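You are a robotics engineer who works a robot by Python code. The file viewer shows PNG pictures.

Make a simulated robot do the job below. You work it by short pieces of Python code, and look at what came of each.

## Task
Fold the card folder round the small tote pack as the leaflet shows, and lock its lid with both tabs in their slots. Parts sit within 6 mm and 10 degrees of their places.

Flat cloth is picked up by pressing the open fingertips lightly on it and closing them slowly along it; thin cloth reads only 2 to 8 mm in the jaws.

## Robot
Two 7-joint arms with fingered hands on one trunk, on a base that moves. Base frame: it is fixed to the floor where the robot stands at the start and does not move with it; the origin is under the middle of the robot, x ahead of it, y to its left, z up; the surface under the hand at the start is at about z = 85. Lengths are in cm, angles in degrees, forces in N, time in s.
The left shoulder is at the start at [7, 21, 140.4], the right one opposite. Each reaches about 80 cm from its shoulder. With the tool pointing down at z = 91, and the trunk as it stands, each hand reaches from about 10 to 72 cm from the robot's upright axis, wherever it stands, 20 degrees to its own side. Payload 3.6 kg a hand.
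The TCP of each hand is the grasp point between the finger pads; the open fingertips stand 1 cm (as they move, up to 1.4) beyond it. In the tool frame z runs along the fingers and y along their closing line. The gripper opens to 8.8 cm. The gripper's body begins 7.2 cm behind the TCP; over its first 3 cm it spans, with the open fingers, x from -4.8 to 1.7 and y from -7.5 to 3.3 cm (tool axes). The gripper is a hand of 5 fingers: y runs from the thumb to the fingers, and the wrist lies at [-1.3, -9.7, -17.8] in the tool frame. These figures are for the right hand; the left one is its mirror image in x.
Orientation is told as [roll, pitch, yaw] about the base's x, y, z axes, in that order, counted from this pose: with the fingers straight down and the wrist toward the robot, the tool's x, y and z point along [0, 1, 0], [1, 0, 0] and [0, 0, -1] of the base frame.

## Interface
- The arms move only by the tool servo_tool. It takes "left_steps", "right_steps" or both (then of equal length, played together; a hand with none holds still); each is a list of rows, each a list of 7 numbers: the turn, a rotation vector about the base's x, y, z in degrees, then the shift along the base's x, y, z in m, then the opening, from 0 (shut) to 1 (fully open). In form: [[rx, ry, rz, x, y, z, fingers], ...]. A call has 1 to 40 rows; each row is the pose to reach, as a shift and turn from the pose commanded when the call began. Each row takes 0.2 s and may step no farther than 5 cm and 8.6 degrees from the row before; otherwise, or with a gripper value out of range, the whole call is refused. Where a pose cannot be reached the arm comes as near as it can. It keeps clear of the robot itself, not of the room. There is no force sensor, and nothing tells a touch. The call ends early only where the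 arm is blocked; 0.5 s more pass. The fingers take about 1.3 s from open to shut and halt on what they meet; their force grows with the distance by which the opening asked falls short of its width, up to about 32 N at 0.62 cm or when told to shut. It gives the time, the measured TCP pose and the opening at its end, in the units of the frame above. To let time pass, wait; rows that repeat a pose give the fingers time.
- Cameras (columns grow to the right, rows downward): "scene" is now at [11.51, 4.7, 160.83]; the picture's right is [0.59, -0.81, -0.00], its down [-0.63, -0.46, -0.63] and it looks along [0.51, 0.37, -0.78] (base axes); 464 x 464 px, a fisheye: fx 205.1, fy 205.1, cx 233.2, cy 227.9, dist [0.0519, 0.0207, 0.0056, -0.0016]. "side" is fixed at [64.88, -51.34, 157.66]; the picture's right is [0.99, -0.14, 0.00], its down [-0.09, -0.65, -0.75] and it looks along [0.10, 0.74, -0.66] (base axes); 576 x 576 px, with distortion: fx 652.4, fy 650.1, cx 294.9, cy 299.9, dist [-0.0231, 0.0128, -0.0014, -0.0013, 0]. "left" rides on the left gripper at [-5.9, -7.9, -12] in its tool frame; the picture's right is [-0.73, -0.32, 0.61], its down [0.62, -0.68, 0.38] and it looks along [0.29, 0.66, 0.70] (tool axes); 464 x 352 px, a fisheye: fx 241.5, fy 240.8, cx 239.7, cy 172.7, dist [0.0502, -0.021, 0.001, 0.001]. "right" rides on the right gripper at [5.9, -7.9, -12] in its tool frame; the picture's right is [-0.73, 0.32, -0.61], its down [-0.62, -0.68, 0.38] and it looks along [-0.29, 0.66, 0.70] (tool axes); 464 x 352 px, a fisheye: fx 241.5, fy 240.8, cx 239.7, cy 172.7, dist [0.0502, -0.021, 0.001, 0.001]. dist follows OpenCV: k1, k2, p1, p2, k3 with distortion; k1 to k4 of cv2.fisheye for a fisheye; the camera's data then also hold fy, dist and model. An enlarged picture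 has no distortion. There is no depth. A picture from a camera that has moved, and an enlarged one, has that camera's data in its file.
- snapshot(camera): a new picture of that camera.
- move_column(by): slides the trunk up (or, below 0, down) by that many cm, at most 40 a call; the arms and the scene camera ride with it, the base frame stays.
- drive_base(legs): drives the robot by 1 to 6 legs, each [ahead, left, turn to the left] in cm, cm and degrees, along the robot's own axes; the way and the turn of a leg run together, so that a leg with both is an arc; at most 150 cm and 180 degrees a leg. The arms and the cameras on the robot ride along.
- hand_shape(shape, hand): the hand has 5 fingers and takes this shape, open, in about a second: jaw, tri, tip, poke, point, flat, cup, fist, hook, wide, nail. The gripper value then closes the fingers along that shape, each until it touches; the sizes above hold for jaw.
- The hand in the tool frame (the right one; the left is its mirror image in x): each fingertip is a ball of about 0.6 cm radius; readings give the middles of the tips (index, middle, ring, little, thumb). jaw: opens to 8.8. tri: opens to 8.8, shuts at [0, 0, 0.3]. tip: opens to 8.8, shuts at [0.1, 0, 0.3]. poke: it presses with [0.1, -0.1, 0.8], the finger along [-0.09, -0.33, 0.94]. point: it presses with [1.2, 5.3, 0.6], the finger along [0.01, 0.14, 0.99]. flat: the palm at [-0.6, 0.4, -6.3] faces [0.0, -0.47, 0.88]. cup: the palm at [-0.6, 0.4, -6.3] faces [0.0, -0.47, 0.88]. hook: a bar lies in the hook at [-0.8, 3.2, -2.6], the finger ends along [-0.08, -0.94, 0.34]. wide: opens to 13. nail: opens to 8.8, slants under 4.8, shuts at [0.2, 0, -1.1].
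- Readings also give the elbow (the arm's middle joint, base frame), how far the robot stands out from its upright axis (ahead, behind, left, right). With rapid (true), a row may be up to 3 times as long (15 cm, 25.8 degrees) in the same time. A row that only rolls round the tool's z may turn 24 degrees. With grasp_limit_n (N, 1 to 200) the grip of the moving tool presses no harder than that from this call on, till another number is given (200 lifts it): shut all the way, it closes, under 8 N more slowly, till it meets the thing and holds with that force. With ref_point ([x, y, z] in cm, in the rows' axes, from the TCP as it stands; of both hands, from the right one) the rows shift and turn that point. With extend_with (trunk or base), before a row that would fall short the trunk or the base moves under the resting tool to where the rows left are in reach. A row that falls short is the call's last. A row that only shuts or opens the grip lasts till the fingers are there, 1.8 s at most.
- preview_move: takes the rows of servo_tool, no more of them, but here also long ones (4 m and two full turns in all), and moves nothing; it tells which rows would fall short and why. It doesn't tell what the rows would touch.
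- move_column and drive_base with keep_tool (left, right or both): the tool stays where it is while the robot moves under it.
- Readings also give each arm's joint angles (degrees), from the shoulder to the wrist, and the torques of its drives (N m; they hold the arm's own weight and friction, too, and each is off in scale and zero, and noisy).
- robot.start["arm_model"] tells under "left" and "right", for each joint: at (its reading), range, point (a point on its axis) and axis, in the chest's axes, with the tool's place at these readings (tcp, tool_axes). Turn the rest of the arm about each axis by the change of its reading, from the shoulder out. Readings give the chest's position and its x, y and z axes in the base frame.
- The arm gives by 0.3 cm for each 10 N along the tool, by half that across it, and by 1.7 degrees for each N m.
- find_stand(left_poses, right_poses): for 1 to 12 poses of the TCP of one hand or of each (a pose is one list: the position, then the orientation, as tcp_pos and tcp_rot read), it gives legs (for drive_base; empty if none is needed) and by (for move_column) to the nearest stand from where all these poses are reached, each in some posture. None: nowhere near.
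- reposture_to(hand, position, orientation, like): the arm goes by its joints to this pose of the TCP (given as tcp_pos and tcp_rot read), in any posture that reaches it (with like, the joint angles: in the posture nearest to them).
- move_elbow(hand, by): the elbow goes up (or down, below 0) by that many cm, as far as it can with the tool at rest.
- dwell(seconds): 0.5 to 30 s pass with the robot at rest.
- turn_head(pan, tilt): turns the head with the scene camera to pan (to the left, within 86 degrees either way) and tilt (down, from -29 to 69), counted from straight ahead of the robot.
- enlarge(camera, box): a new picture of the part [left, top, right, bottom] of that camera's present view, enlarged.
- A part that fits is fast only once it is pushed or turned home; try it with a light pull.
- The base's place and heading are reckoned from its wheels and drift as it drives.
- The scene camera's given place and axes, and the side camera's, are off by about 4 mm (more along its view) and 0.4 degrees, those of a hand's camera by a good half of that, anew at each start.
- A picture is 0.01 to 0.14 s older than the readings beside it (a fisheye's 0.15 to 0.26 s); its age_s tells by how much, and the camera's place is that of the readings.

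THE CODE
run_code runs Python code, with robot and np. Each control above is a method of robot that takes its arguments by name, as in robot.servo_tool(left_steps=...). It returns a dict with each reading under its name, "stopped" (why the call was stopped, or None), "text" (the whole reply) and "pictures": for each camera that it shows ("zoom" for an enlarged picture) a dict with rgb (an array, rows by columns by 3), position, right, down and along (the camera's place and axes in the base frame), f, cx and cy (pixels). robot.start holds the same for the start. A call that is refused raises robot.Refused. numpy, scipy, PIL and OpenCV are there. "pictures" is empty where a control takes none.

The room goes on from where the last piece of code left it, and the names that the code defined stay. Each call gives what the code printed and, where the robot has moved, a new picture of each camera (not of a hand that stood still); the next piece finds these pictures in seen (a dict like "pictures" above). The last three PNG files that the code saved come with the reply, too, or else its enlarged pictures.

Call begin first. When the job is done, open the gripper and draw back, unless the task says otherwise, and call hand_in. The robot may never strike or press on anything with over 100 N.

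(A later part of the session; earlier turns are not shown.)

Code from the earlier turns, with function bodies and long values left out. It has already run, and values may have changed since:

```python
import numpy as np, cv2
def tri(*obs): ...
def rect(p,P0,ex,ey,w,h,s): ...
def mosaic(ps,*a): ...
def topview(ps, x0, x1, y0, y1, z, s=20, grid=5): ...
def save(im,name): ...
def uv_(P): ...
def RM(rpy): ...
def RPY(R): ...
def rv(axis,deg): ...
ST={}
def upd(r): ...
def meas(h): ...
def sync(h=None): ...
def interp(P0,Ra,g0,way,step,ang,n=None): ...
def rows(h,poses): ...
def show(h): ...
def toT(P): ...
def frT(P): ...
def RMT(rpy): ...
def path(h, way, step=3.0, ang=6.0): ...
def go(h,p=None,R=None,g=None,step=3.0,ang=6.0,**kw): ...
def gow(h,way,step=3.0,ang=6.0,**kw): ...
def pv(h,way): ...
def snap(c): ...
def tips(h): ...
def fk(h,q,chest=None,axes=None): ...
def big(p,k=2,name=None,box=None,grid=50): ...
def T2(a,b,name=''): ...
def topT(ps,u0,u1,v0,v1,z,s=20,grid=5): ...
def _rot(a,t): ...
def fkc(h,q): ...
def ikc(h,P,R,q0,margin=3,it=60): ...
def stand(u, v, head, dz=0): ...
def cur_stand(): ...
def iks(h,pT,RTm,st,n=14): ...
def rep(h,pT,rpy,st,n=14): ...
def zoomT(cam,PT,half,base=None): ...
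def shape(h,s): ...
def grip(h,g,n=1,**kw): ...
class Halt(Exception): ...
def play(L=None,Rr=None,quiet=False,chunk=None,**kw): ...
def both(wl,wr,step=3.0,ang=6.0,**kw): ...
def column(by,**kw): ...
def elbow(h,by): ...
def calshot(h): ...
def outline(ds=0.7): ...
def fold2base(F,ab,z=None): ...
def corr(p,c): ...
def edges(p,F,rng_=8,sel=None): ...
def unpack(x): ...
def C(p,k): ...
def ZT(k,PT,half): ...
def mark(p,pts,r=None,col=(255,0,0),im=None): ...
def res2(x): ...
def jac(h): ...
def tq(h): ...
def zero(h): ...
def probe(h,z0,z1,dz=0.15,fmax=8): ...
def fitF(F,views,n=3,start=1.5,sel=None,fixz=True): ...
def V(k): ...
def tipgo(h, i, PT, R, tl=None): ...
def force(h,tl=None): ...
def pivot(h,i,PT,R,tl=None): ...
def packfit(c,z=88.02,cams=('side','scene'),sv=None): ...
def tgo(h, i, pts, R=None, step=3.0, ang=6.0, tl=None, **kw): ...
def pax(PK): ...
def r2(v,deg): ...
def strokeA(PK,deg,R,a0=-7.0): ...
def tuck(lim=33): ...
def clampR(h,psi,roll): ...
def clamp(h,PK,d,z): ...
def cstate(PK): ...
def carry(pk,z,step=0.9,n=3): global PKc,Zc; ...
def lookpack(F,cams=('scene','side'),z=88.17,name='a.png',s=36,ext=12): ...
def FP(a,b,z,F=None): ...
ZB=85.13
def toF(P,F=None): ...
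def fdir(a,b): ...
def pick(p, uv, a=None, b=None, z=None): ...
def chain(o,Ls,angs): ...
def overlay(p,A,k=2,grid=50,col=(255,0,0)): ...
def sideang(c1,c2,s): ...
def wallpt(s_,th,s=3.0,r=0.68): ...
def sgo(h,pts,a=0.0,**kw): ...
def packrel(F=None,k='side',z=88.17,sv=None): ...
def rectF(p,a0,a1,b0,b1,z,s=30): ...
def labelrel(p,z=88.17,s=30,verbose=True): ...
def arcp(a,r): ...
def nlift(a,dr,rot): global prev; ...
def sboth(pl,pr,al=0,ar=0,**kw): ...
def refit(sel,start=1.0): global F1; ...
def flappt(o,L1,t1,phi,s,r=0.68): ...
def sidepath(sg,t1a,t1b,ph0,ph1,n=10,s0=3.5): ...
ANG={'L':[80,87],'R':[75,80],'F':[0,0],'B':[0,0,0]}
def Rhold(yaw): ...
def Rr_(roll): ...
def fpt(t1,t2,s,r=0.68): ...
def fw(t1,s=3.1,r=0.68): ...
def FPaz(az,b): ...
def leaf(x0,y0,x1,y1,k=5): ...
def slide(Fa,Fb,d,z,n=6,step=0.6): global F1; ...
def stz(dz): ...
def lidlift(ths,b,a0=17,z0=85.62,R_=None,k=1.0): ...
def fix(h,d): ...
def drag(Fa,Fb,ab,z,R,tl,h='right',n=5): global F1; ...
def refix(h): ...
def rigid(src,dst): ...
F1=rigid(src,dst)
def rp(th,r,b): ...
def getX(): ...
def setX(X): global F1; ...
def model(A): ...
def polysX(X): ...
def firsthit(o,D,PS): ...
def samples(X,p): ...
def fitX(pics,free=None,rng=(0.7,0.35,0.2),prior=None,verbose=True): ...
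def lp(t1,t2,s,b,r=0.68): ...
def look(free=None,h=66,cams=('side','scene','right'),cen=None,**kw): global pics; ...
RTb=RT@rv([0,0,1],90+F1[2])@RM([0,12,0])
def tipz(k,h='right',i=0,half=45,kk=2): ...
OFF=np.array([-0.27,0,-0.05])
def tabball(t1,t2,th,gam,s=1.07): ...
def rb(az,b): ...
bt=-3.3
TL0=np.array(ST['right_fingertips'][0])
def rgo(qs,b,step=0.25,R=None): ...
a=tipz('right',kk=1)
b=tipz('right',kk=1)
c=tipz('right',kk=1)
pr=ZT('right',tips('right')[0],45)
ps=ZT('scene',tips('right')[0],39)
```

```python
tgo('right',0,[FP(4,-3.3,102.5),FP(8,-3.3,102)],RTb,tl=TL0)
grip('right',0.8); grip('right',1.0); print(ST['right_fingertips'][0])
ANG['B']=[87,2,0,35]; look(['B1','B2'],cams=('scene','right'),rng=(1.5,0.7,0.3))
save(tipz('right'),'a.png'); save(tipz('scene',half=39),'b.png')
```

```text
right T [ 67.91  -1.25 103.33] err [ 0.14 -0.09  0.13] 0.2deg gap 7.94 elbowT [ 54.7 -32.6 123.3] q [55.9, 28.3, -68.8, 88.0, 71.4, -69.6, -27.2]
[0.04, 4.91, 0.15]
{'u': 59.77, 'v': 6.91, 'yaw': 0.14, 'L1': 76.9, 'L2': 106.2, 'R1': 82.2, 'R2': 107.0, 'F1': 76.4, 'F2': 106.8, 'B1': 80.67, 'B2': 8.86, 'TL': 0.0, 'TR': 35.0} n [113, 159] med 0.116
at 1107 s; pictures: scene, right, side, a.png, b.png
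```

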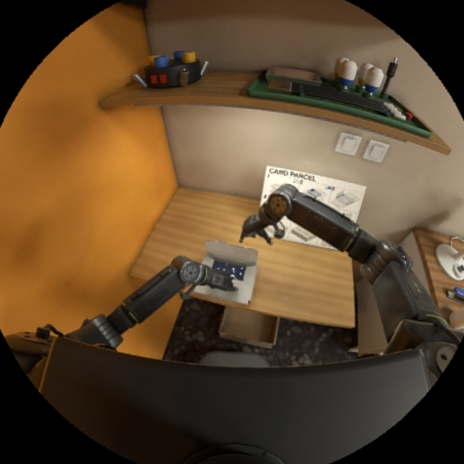

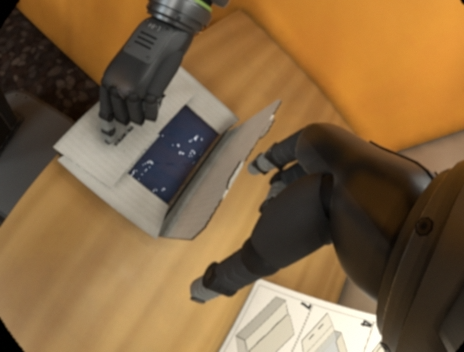

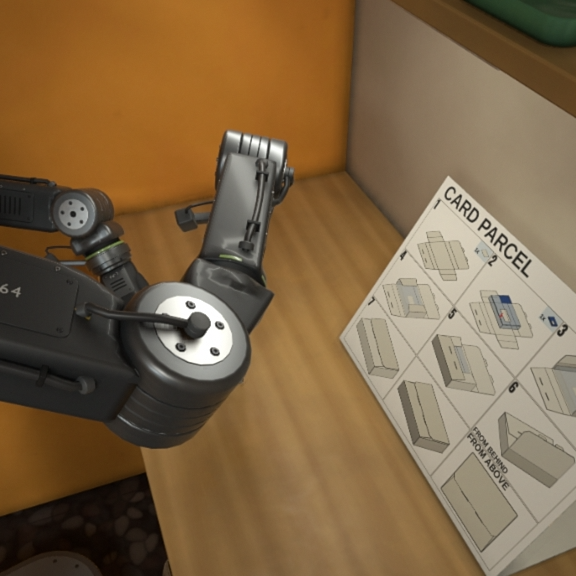

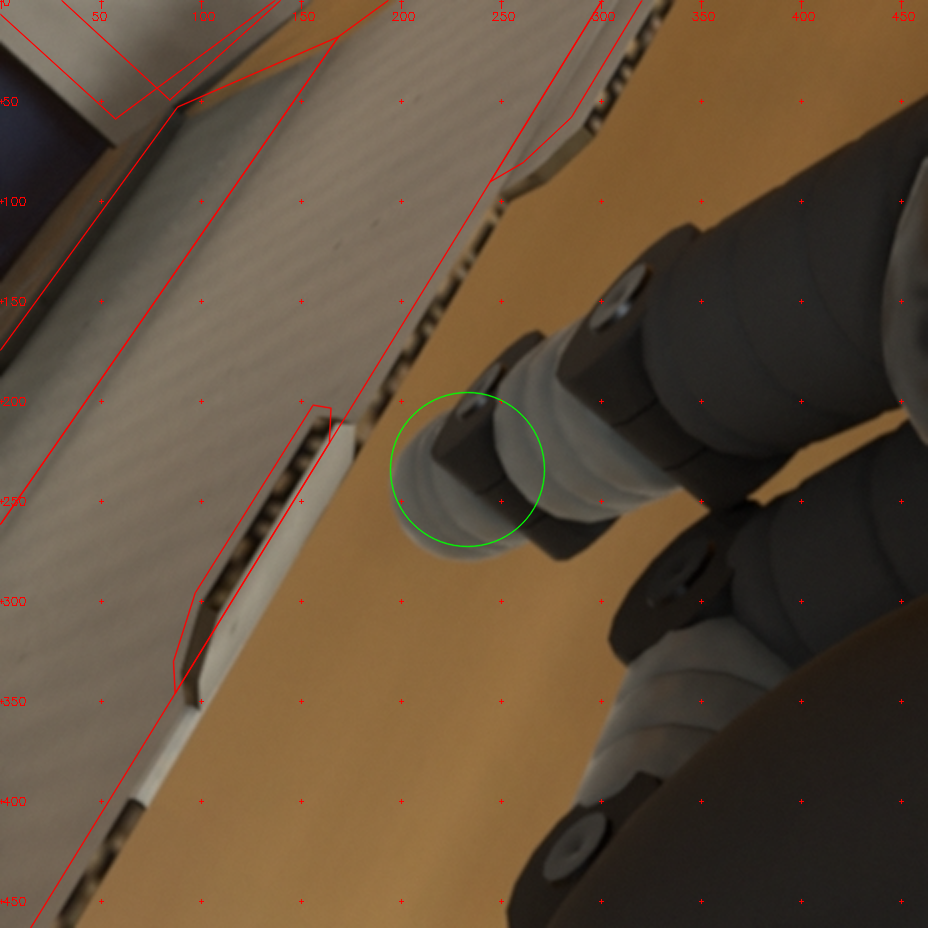

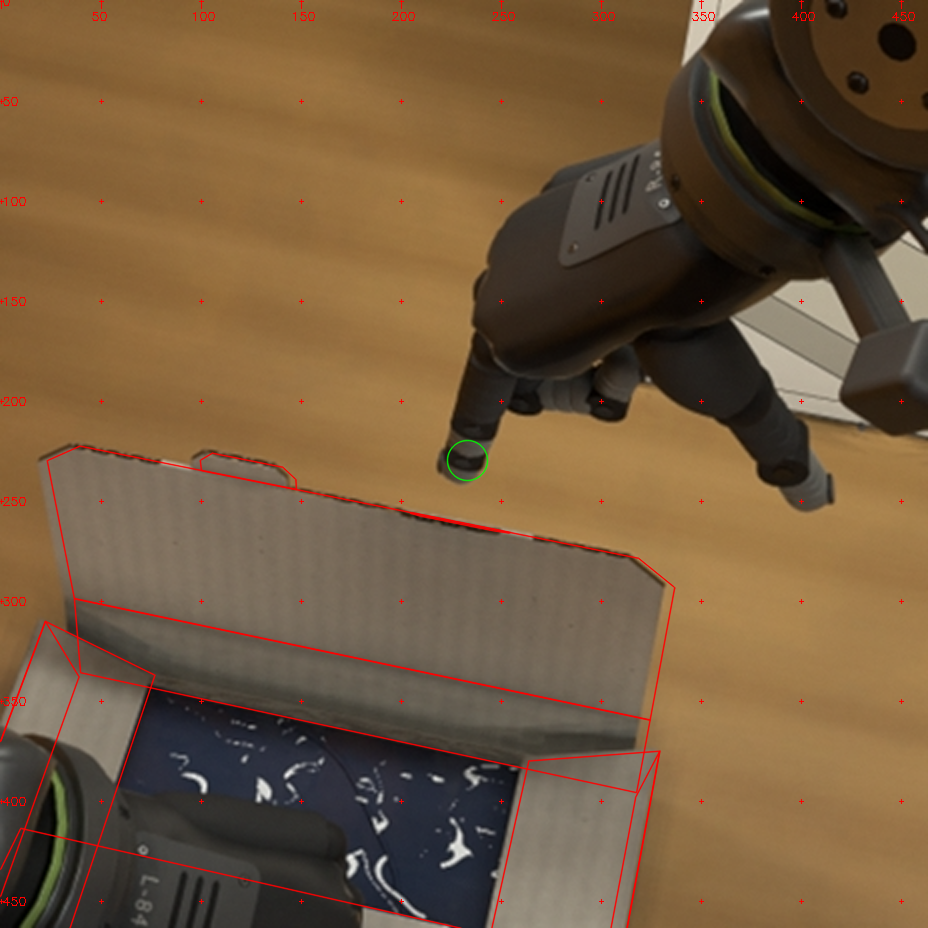

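```python
def fitcam(c,free=('u','v','B2'),**kw):
    p=V(c) if c in('left','right') else ZT(c,FP(4,0,92),50 if c=='scene' else 140); return fitX([p],list(free),**kw)
ANG['B']=[84,4,0,40]; F1[:3]=[59.8,7.05,0.3]
Xs=fitcam('scene',('u','v','yaw','B2')); setX(Xs); Xr=fitcam('right')
TL0=np.array(ST['right_fingertips'][0])
B=ANG['B']; az=tabball(B[0],B[1],40,5)+[0,0.45]; print(az)
tgo('right',0,[rb(az,-3.0)],RTb,tl=TL0,step=0.6); print(toF(tips('right')[0]).round(2))
pr=ZT('right',tips('right')[0],40); save(big(pr,2,grid=25),'a.png'); ps=ZT('scene',tips('right')[0],20); save(big(ps,2,grid=25),'b.png')
```

```text
{'u': 59.71, 'v': 7.05, 'yaw': 0.38, 'L1': 76.9, 'L2': 106.2, 'R1': 82.2, 'R2': 107.0, 'F1': 76.4, 'F2': 106.8, 'B1': 84.0, 'B2': 4.63, 'TL': 0.0, 'TR': 40.0} n [108] med 0.028
{'u': 59.78, 'v': 6.65, 'yaw': 0.38, 'L1': 76.9, 'L2': 106.2, 'R1': 82.2, 'R2': 107.0, 'F1': 76.4, 'F2': 106.8, 'B1': 84.0, 'B2': 4.21, 'TL': 0.0, 'TR': 40.0} n [156] med 0.071
[  7.48339019 100.58425646]
right T [ 67.53  -0.61 101.7 ] err [-0.02  0.06 -0.1 ] 0.4deg gap 8.26 elbowT [ 54.1 -31.6 122.4] q [54.7, 27.3, -69.6, 86.8, 69.9, -68.1, -27.3]
[  7.73  -2.95 100.5 ]
at 1113 s; pictures: scene, right, side, a.png, b.png
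```

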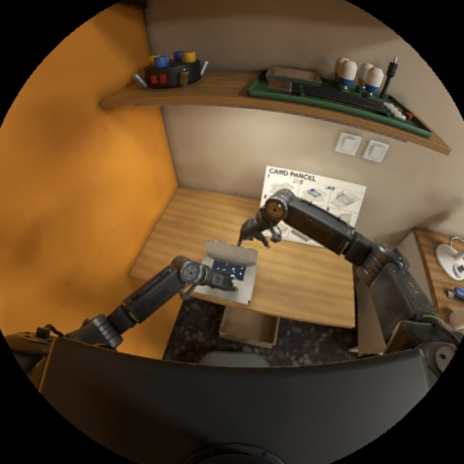

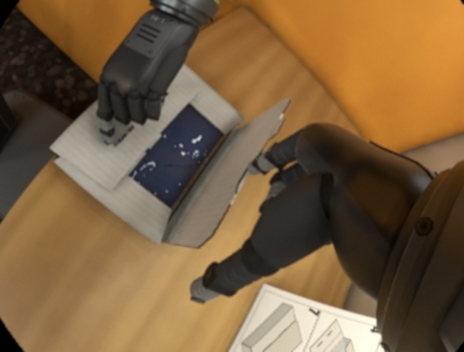

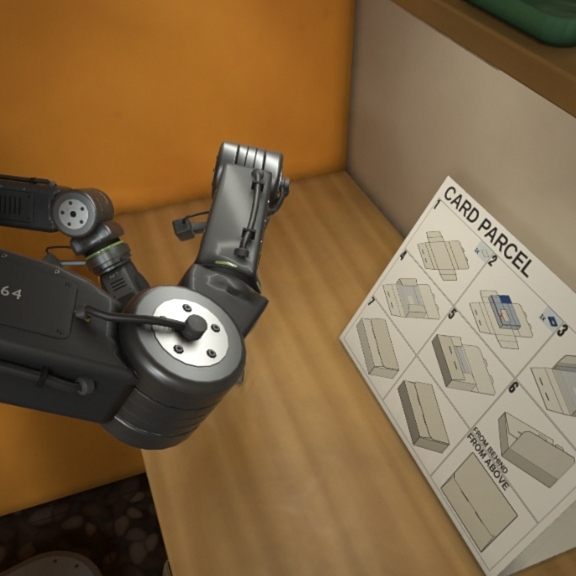

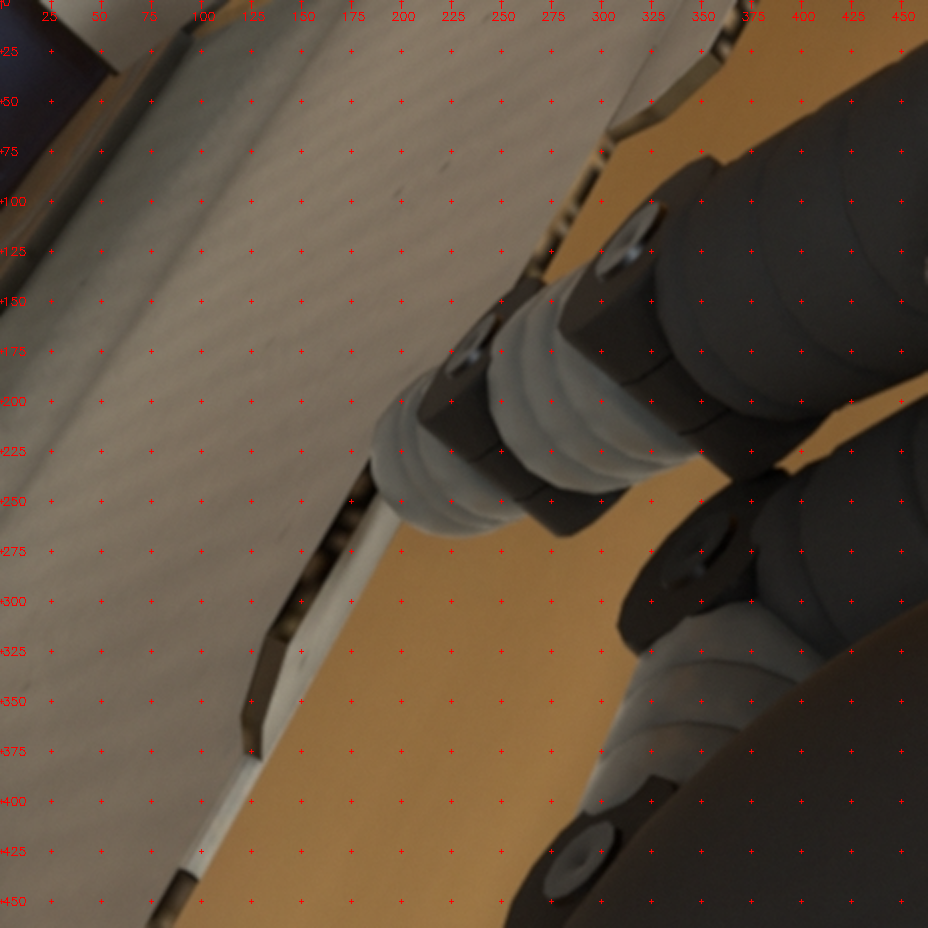

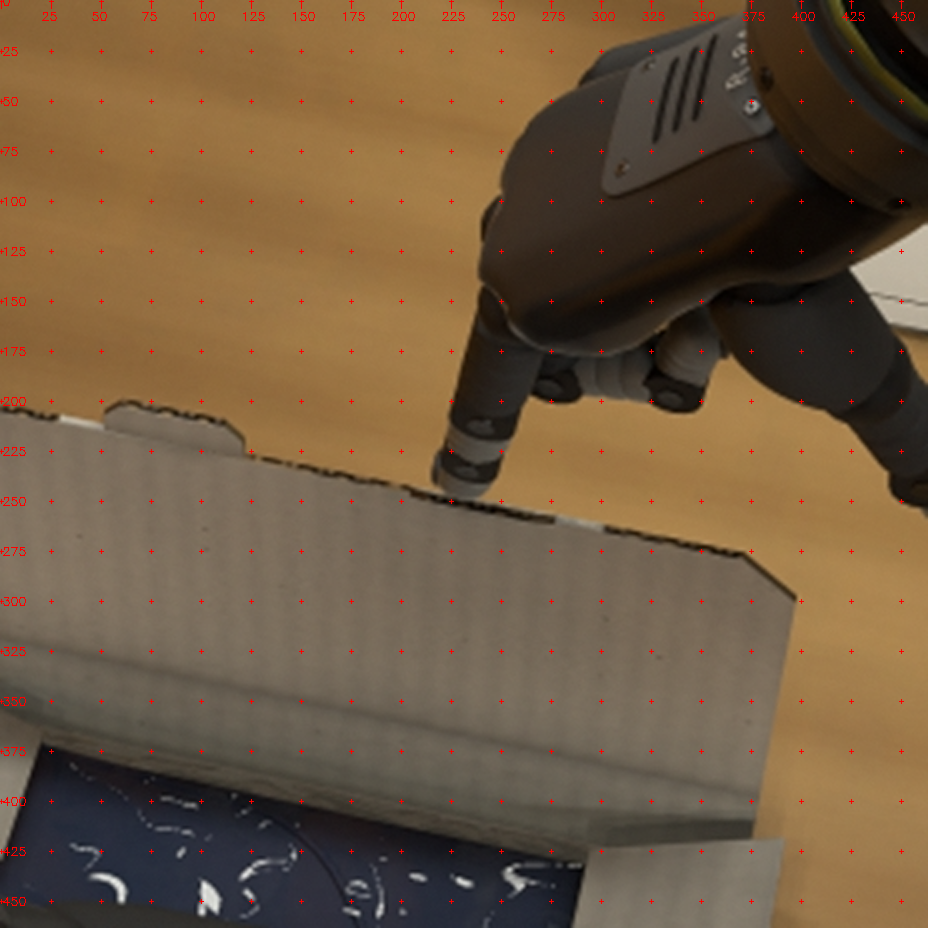

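```python
P0=toF(rb(az,-3.0))+[0.2,0,0]
def rpress(dz,da=0,pic=True):
    tgo('right',0,[FP(*(P0+[da,0,-dz]))],RTb,tl=TL0,step=0.2,quiet=True); print(dz,'F',force('right',0),toF(tips('right')[0]).round(2))
    if pic: return big(ZT('right',FP(P0[0],-4,99),45),1,grid=50)
rpress(0.1,pic=False); zero('right')
ims=[rpress(d) for d in(0.6,1.0,1.35)]
save(np.hstack(ims),'a.png'); ps=ZT('scene',tips('right')[0],20); save(big(ps,2,grid=25),'b.png')
```

```text
0.1 F [ 0.1 -0.5  0.7] [  7.85  -2.96 100.58]
0.6 F [-0.   0.6 -1.6] [  8.03  -2.93 100.03]
1.0 F [ 0.1  0.6 -2.8] [ 7.99 -3.04 99.56]
1.35 F [-0.3  1.3 -2.5] [ 7.92 -2.87 99.46]
at 1121 s; pictures: scene, right, side, a.png, b.png
```

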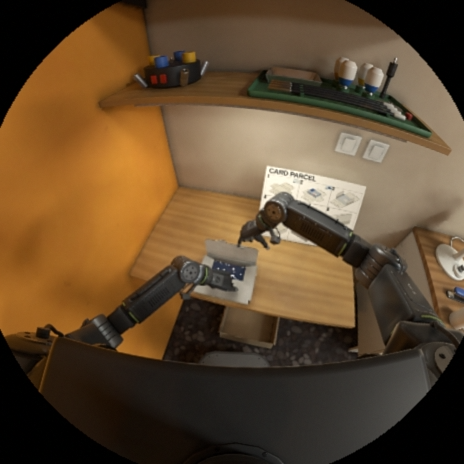

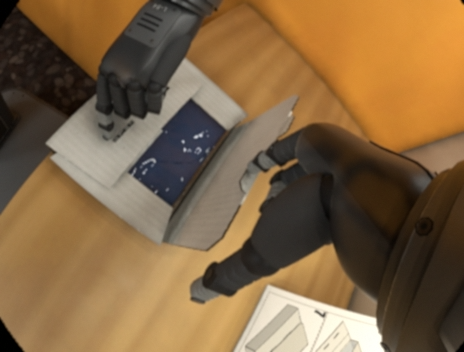

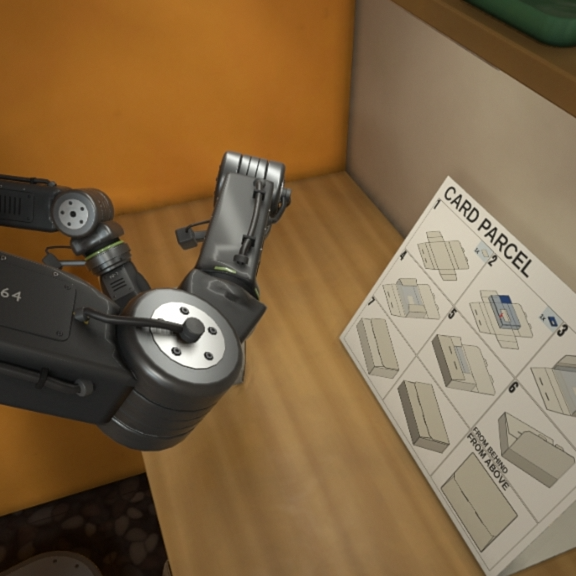

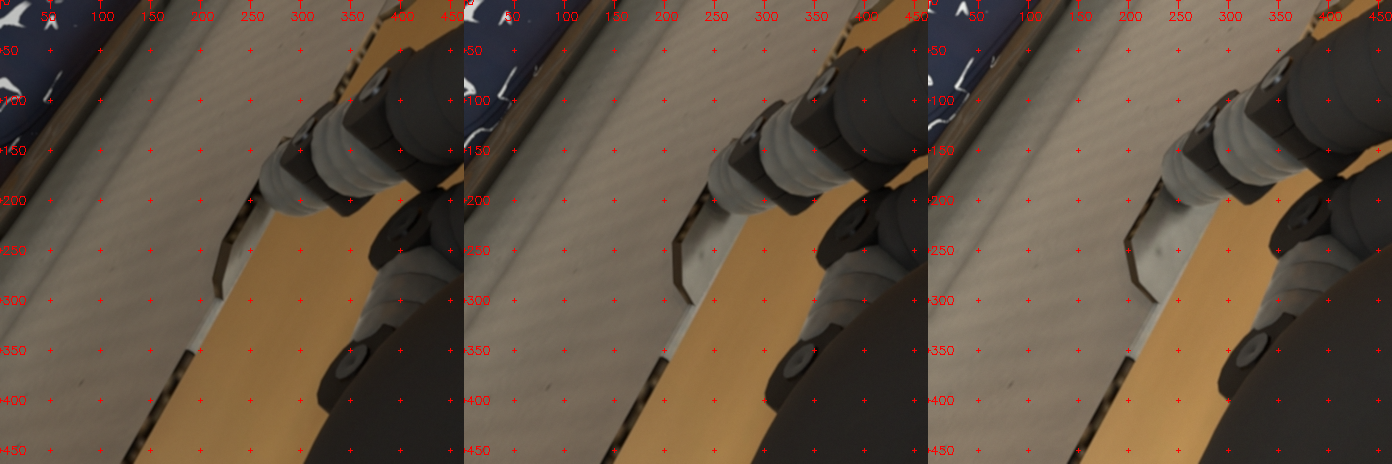

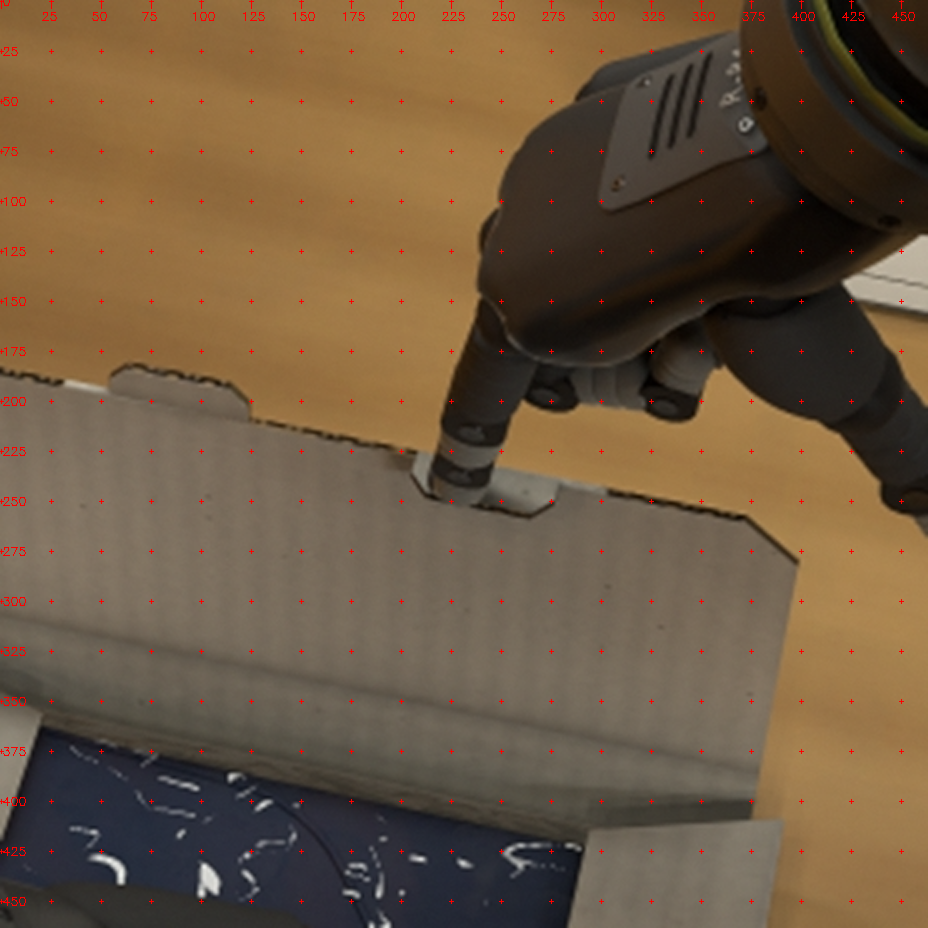

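```python
def rpress(dz,da=0,pic=True):
    global pr
    tgo('right',0,[FP(*(P0+[da,0,-dz]))],RTb,tl=TL0,step=0.2,quiet=True); print(dz,'F',force('right',0),toF(tips('right')[0]).round(2))
    if pic: pr=ZT('right',FP(P0[0],P0[1]-1,99),45); return big(pr,1,grid=50)
ims=[rpress(1.6,-0.15),rpress(1.8,-0.25)]
upd(robot.dwell(seconds=1.5))
pr=ZT('right',FP(P0[0],-4,99),39)
save(np.hstack(ims),'a.png'); save(big(pr,2,grid=25),'c.png'); ps=ZT('scene',tips('right')[0],20); save(big(ps,2,grid=25),'b.png')
```

```text
1.6 F [-0.6 -0.6 -2.4] [ 7.88 -3.59 99.11]
1.8 F [-0.3 -0.4 -2.3] [ 7.74 -3.84 99.11]
at 1130 s; pictures: scene, right, side, a.png, c.png, b.png
```

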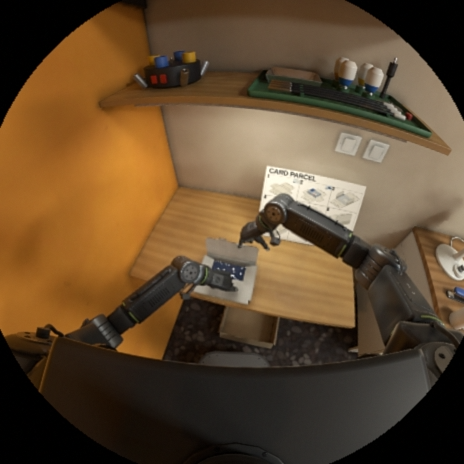

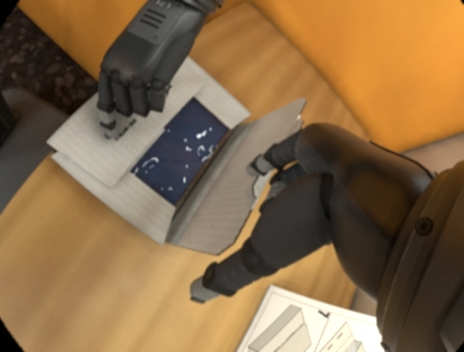

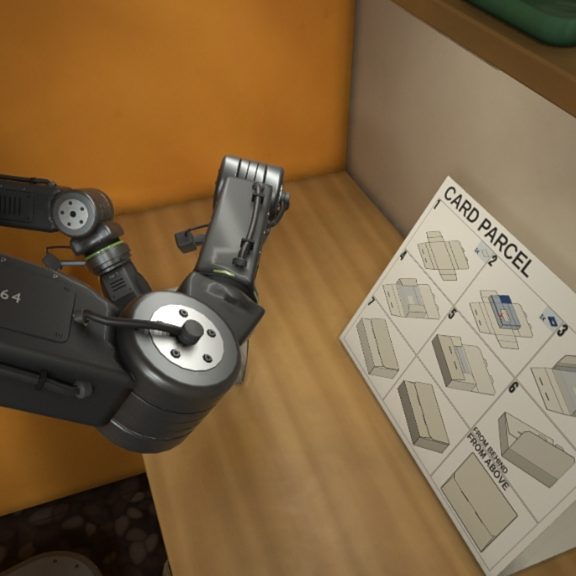

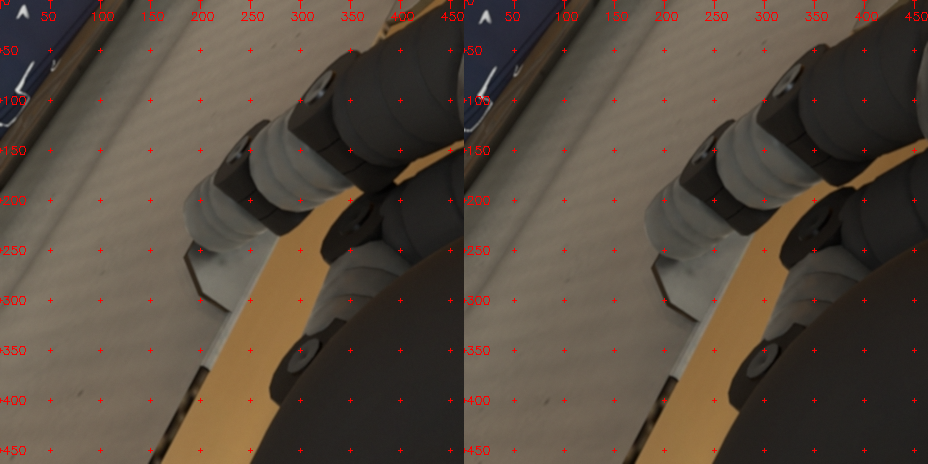

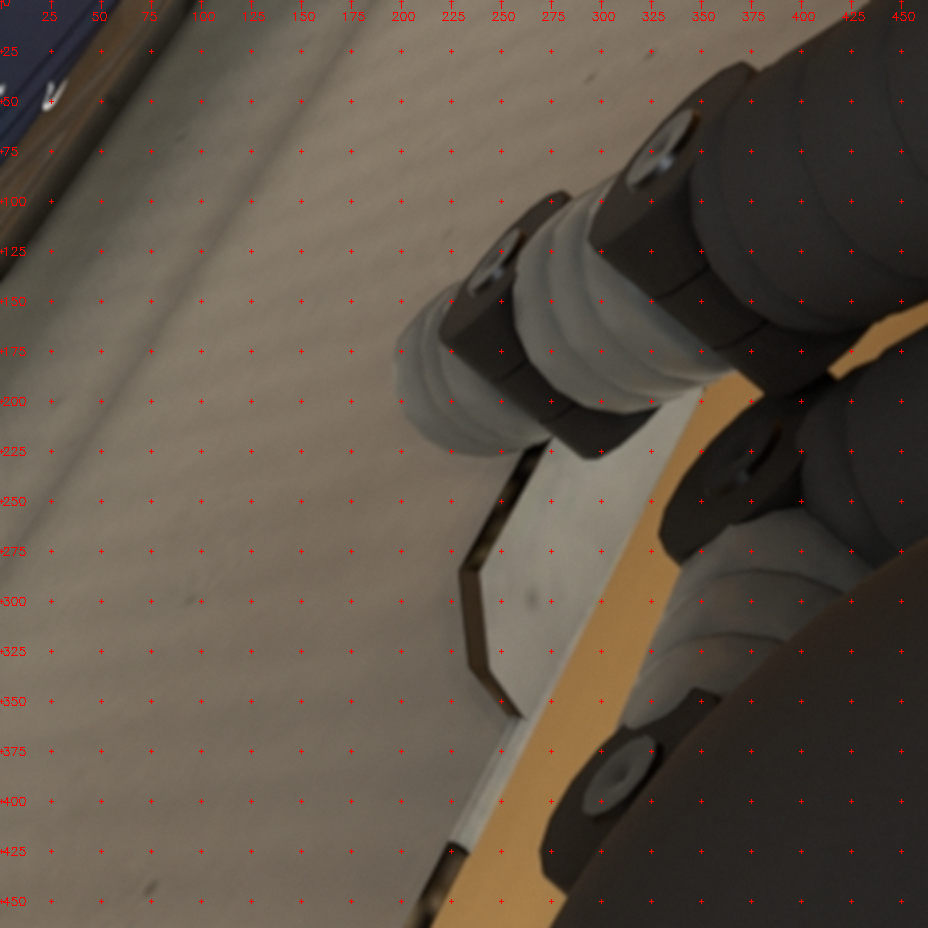

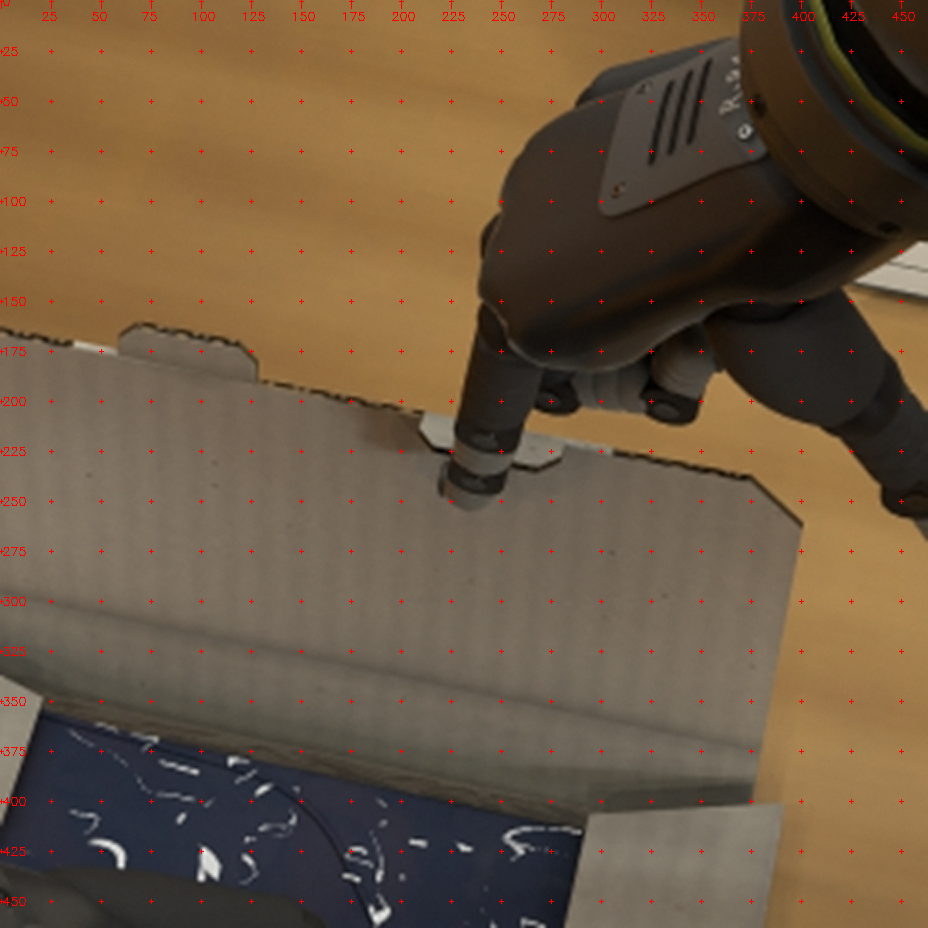

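```python
tgo('right',0,[FP(7.3,-3.3,100),FP(7.3,-3.3,102),FP(11,3.6,102)],RTb,tl=TL0)
grip('right',0.8); grip('right',1.0); TL0=np.array(ST['right_fingertips'][0]); print(TL0)
ANG['B']=[84,2,0,80]; setX(fitcam('scene',('u','v','yaw','B2')))
bt=3.8
tgo('right',0,[rb(tabball(78,0,0,80),bt)],RTb,tl=TL0,step=1,quiet=True); zero('right')
rgo([(86,2,2,80),(93,4,4,78),(94,10,8,75),(94,17,12,72)],bt,step=0.6)
rgo([(95,16,16,55),(95,16,18,44)],bt); a=tipz('right',kk=1)
rgo([(95,16,32,44),(95,16,45,44)],bt); b=tipz('right',kk=1)
rgo([(95,15,62,44)],bt); c=tipz('right',kk=1)
save(np.hstack([a,b,c]),'a.png'); save(tipz('scene',half=39),'b.png')
```

```text
right T [ 70.77   5.92 103.41] err [ 0.01 -0.03  0.24] 0.5deg gap 8.1 elbowT [ 55.6 -24.3 123.8] q [59.9, 13.6, -68.8, 69.0, 70.8, -69.5, -31.4]
[-0.03  4.94  0.16]
{'u': 59.71, 'v': 7.07, 'yaw': 0.39, 'L1': 76.9, 'L2': 106.2, 'R1': 82.2, 'R2': 107.0, 'F1': 76.4, 'F2': 106.8, 'B1': 84.0, 'B2': -1.98, 'TL': 0.0, 'TR': 80.0} n [122] med 0.03
(94, 17, 12, 72) F [-0.9 -0.6  0.1] [ 3.96  3.78 99.34] cmd [ 3.9  3.8 99.4]
(95, 16, 18, 44) F [ 0.1 -0.1  0.6] [ 3.58  3.9  99.34] cmd [ 3.5   3.8  99.51]
(95, 16, 45, 44) F [ 0.2 -0.1  0.1] [ 3.15  3.71 99.06] cmd [ 3.17  3.8  99.14]
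(95, 15, 62, 44) F [ 0.2 -0.2  0.3] [ 3.39  3.76 98.91] cmd [ 3.23  3.8  98.91]
at 1148 s; pictures: scene, right, side, a.png, b.png
```

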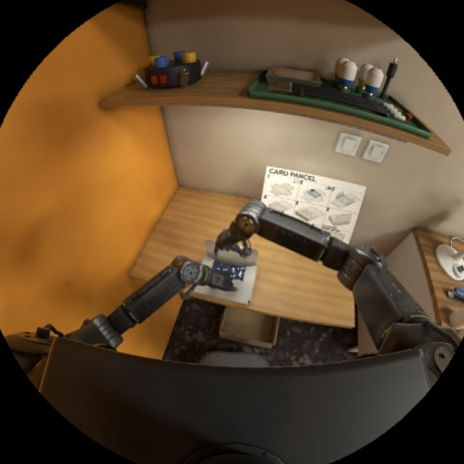

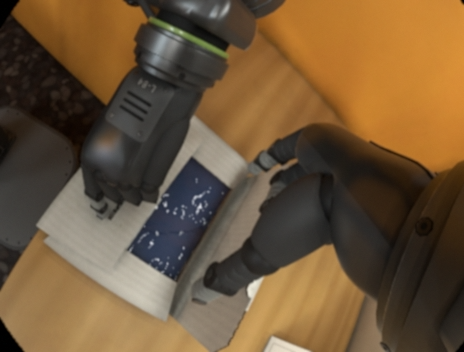

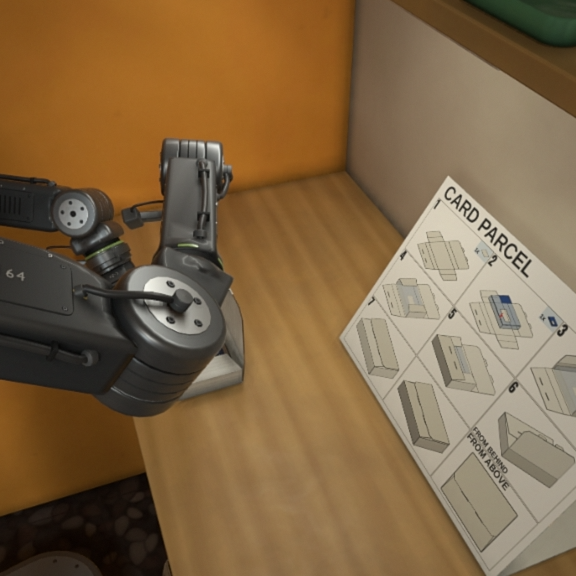

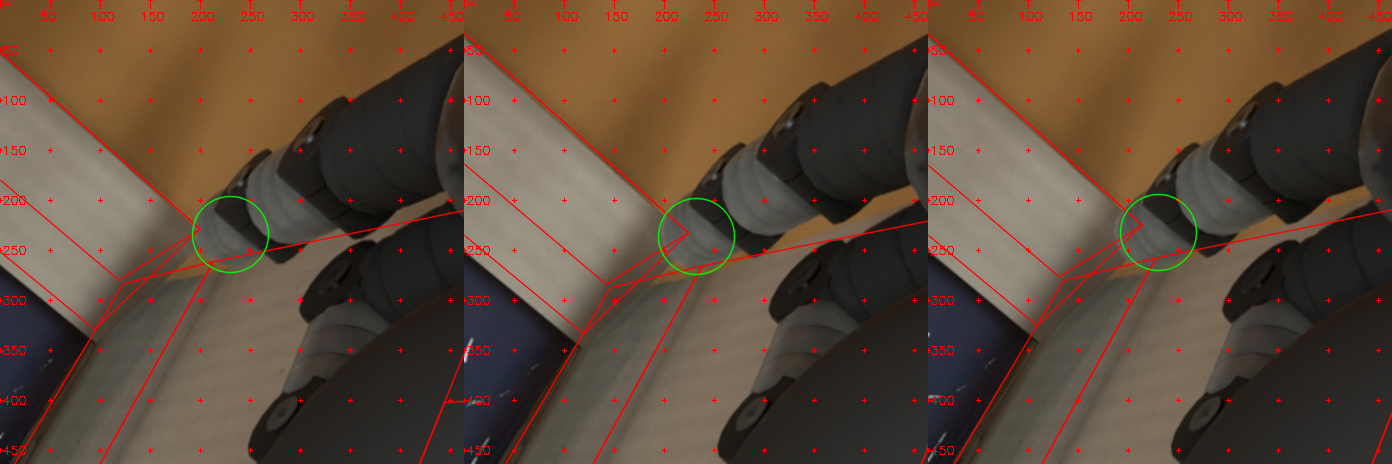

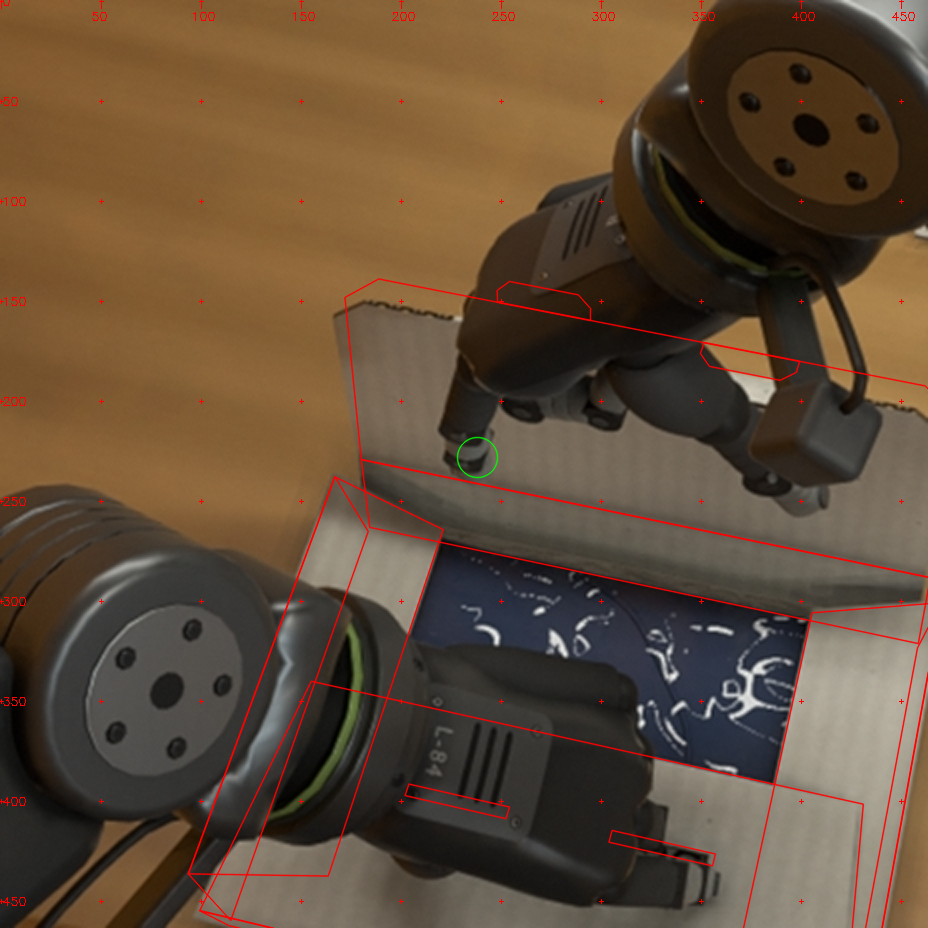

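```python
tgo('right',0,[FP(3.5,3.3,102),FP(10.5,3.0,102)],RTb,tl=TL0)
ANG['B']=[84,4,0,80]; setX(fitcam('scene',('u','v','yaw','B2')))
bt=2.9
tgo('right',0,[rb(tabball(80,0,0,85),bt)],RTb,tl=TL0,step=1,quiet=True); zero('right'); a0_=tipz('right',kk=1)
rgo([(86,2,2,85),(93,4,4,85),(94,10,8,82),(94,17,12,78)],bt,step=0.6); a=tipz('right',kk=1)
rgo([(95,16,16,60),(95,16,20,50)],bt); b=tipz('right',kk=1)
save(np.hstack([a0_,a,b]),'a.png'); save(tipz('scene',half=39),'b.png')
```

```text
right T [ 70.02   5.55 103.54] err [-0.17  0.21  0.36] 0.3deg gap 8.11 elbowT [ 55.6 -25.  124. ] q [59.3, 14.9, -69.0, 71.8, 70.3, -69.5, -29.9]
{'u': 59.69, 'v': 7.07, 'yaw': 0.44, 'L1': 76.9, 'L2': 106.2, 'R1': 82.2, 'R2': 107.0, 'F1': 76.4, 'F2': 106.8, 'B1': 84.0, 'B2': 4.57, 'TL': 0.0, 'TR': 80.0} n [109] med 0.029
(94, 17, 12, 78) F [-0.6  0.  -0.8] [ 3.99  2.84 99.65] cmd [ 3.94  2.9  99.35]
(95, 16, 20, 50) F [-0.3 -0.  -0.1] [ 3.38  2.89 99.45] cmd [ 3.53  2.9  99.47]
at 1162 s; pictures: scene, right, side, a.png, b.png
```

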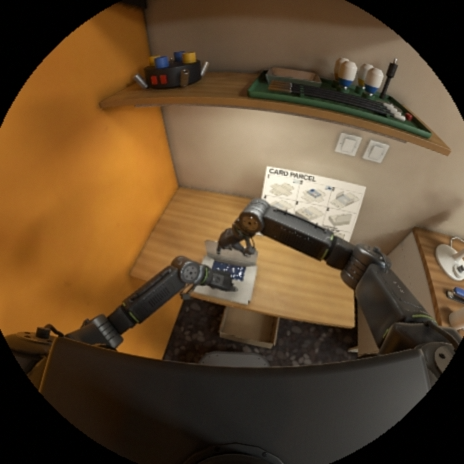

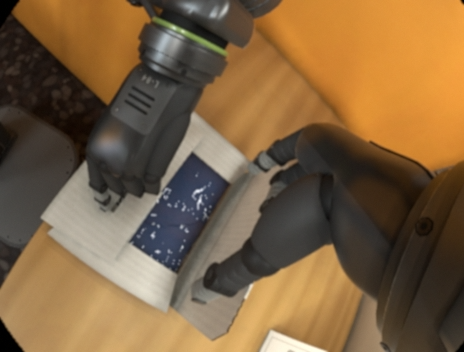

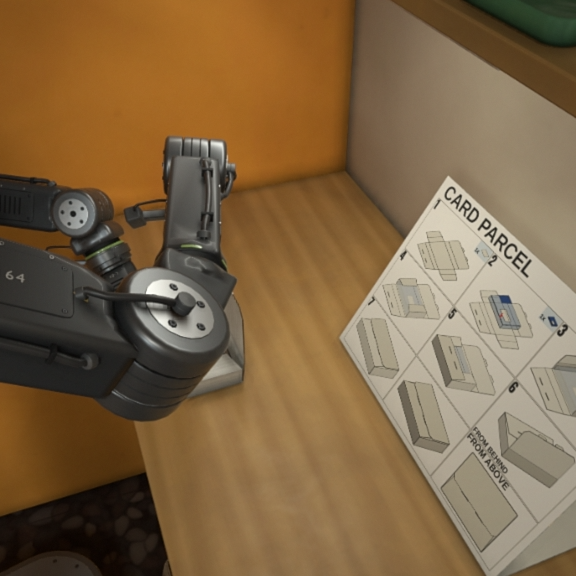

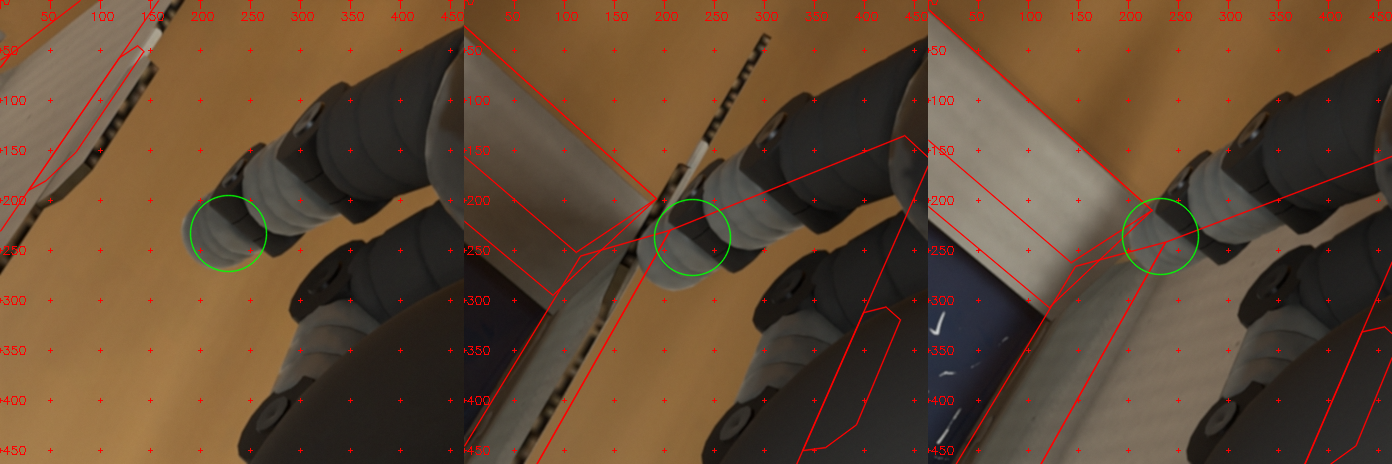

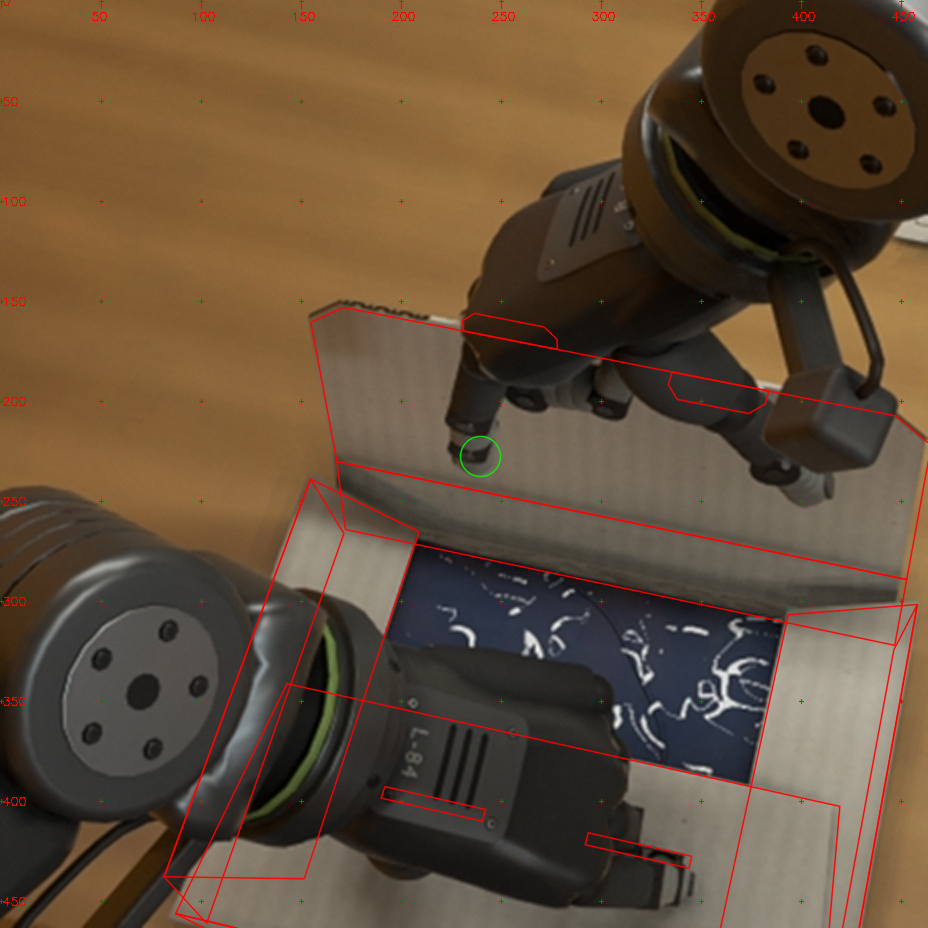

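```python
tgo('right',0,[FP(3.5,3.0,102),FP(8.5,3.0,102)],RTb,tl=TL0); refix('right')
setX(fitcam('scene',('u','v','yaw','B2')))
save(tipz('right'),'a.png'); save(tipz('scene',half=39),'b.png')
```

```text
right T [ 68.25   5.44 103.1 ] err [ 0.08  0.09 -0.08] 0.3deg gap 7.74 elbowT [ 55.1 -25.9 123.4] q [58.0, 16.6, -70.0, 77.1, 68.8, -69.3, -26.2]
{'u': 59.7, 'v': 7.1, 'yaw': 0.47, 'L1': 76.9, 'L2': 106.2, 'R1': 82.2, 'R2': 107.0, 'F1': 76.4, 'F2': 106.8, 'B1': 84.0, 'B2': 4.25, 'TL': 0.0, 'TR': 80.0} n [110] med 0.028
at 1168 s; pictures: scene, right, side, a.png, b.png
```

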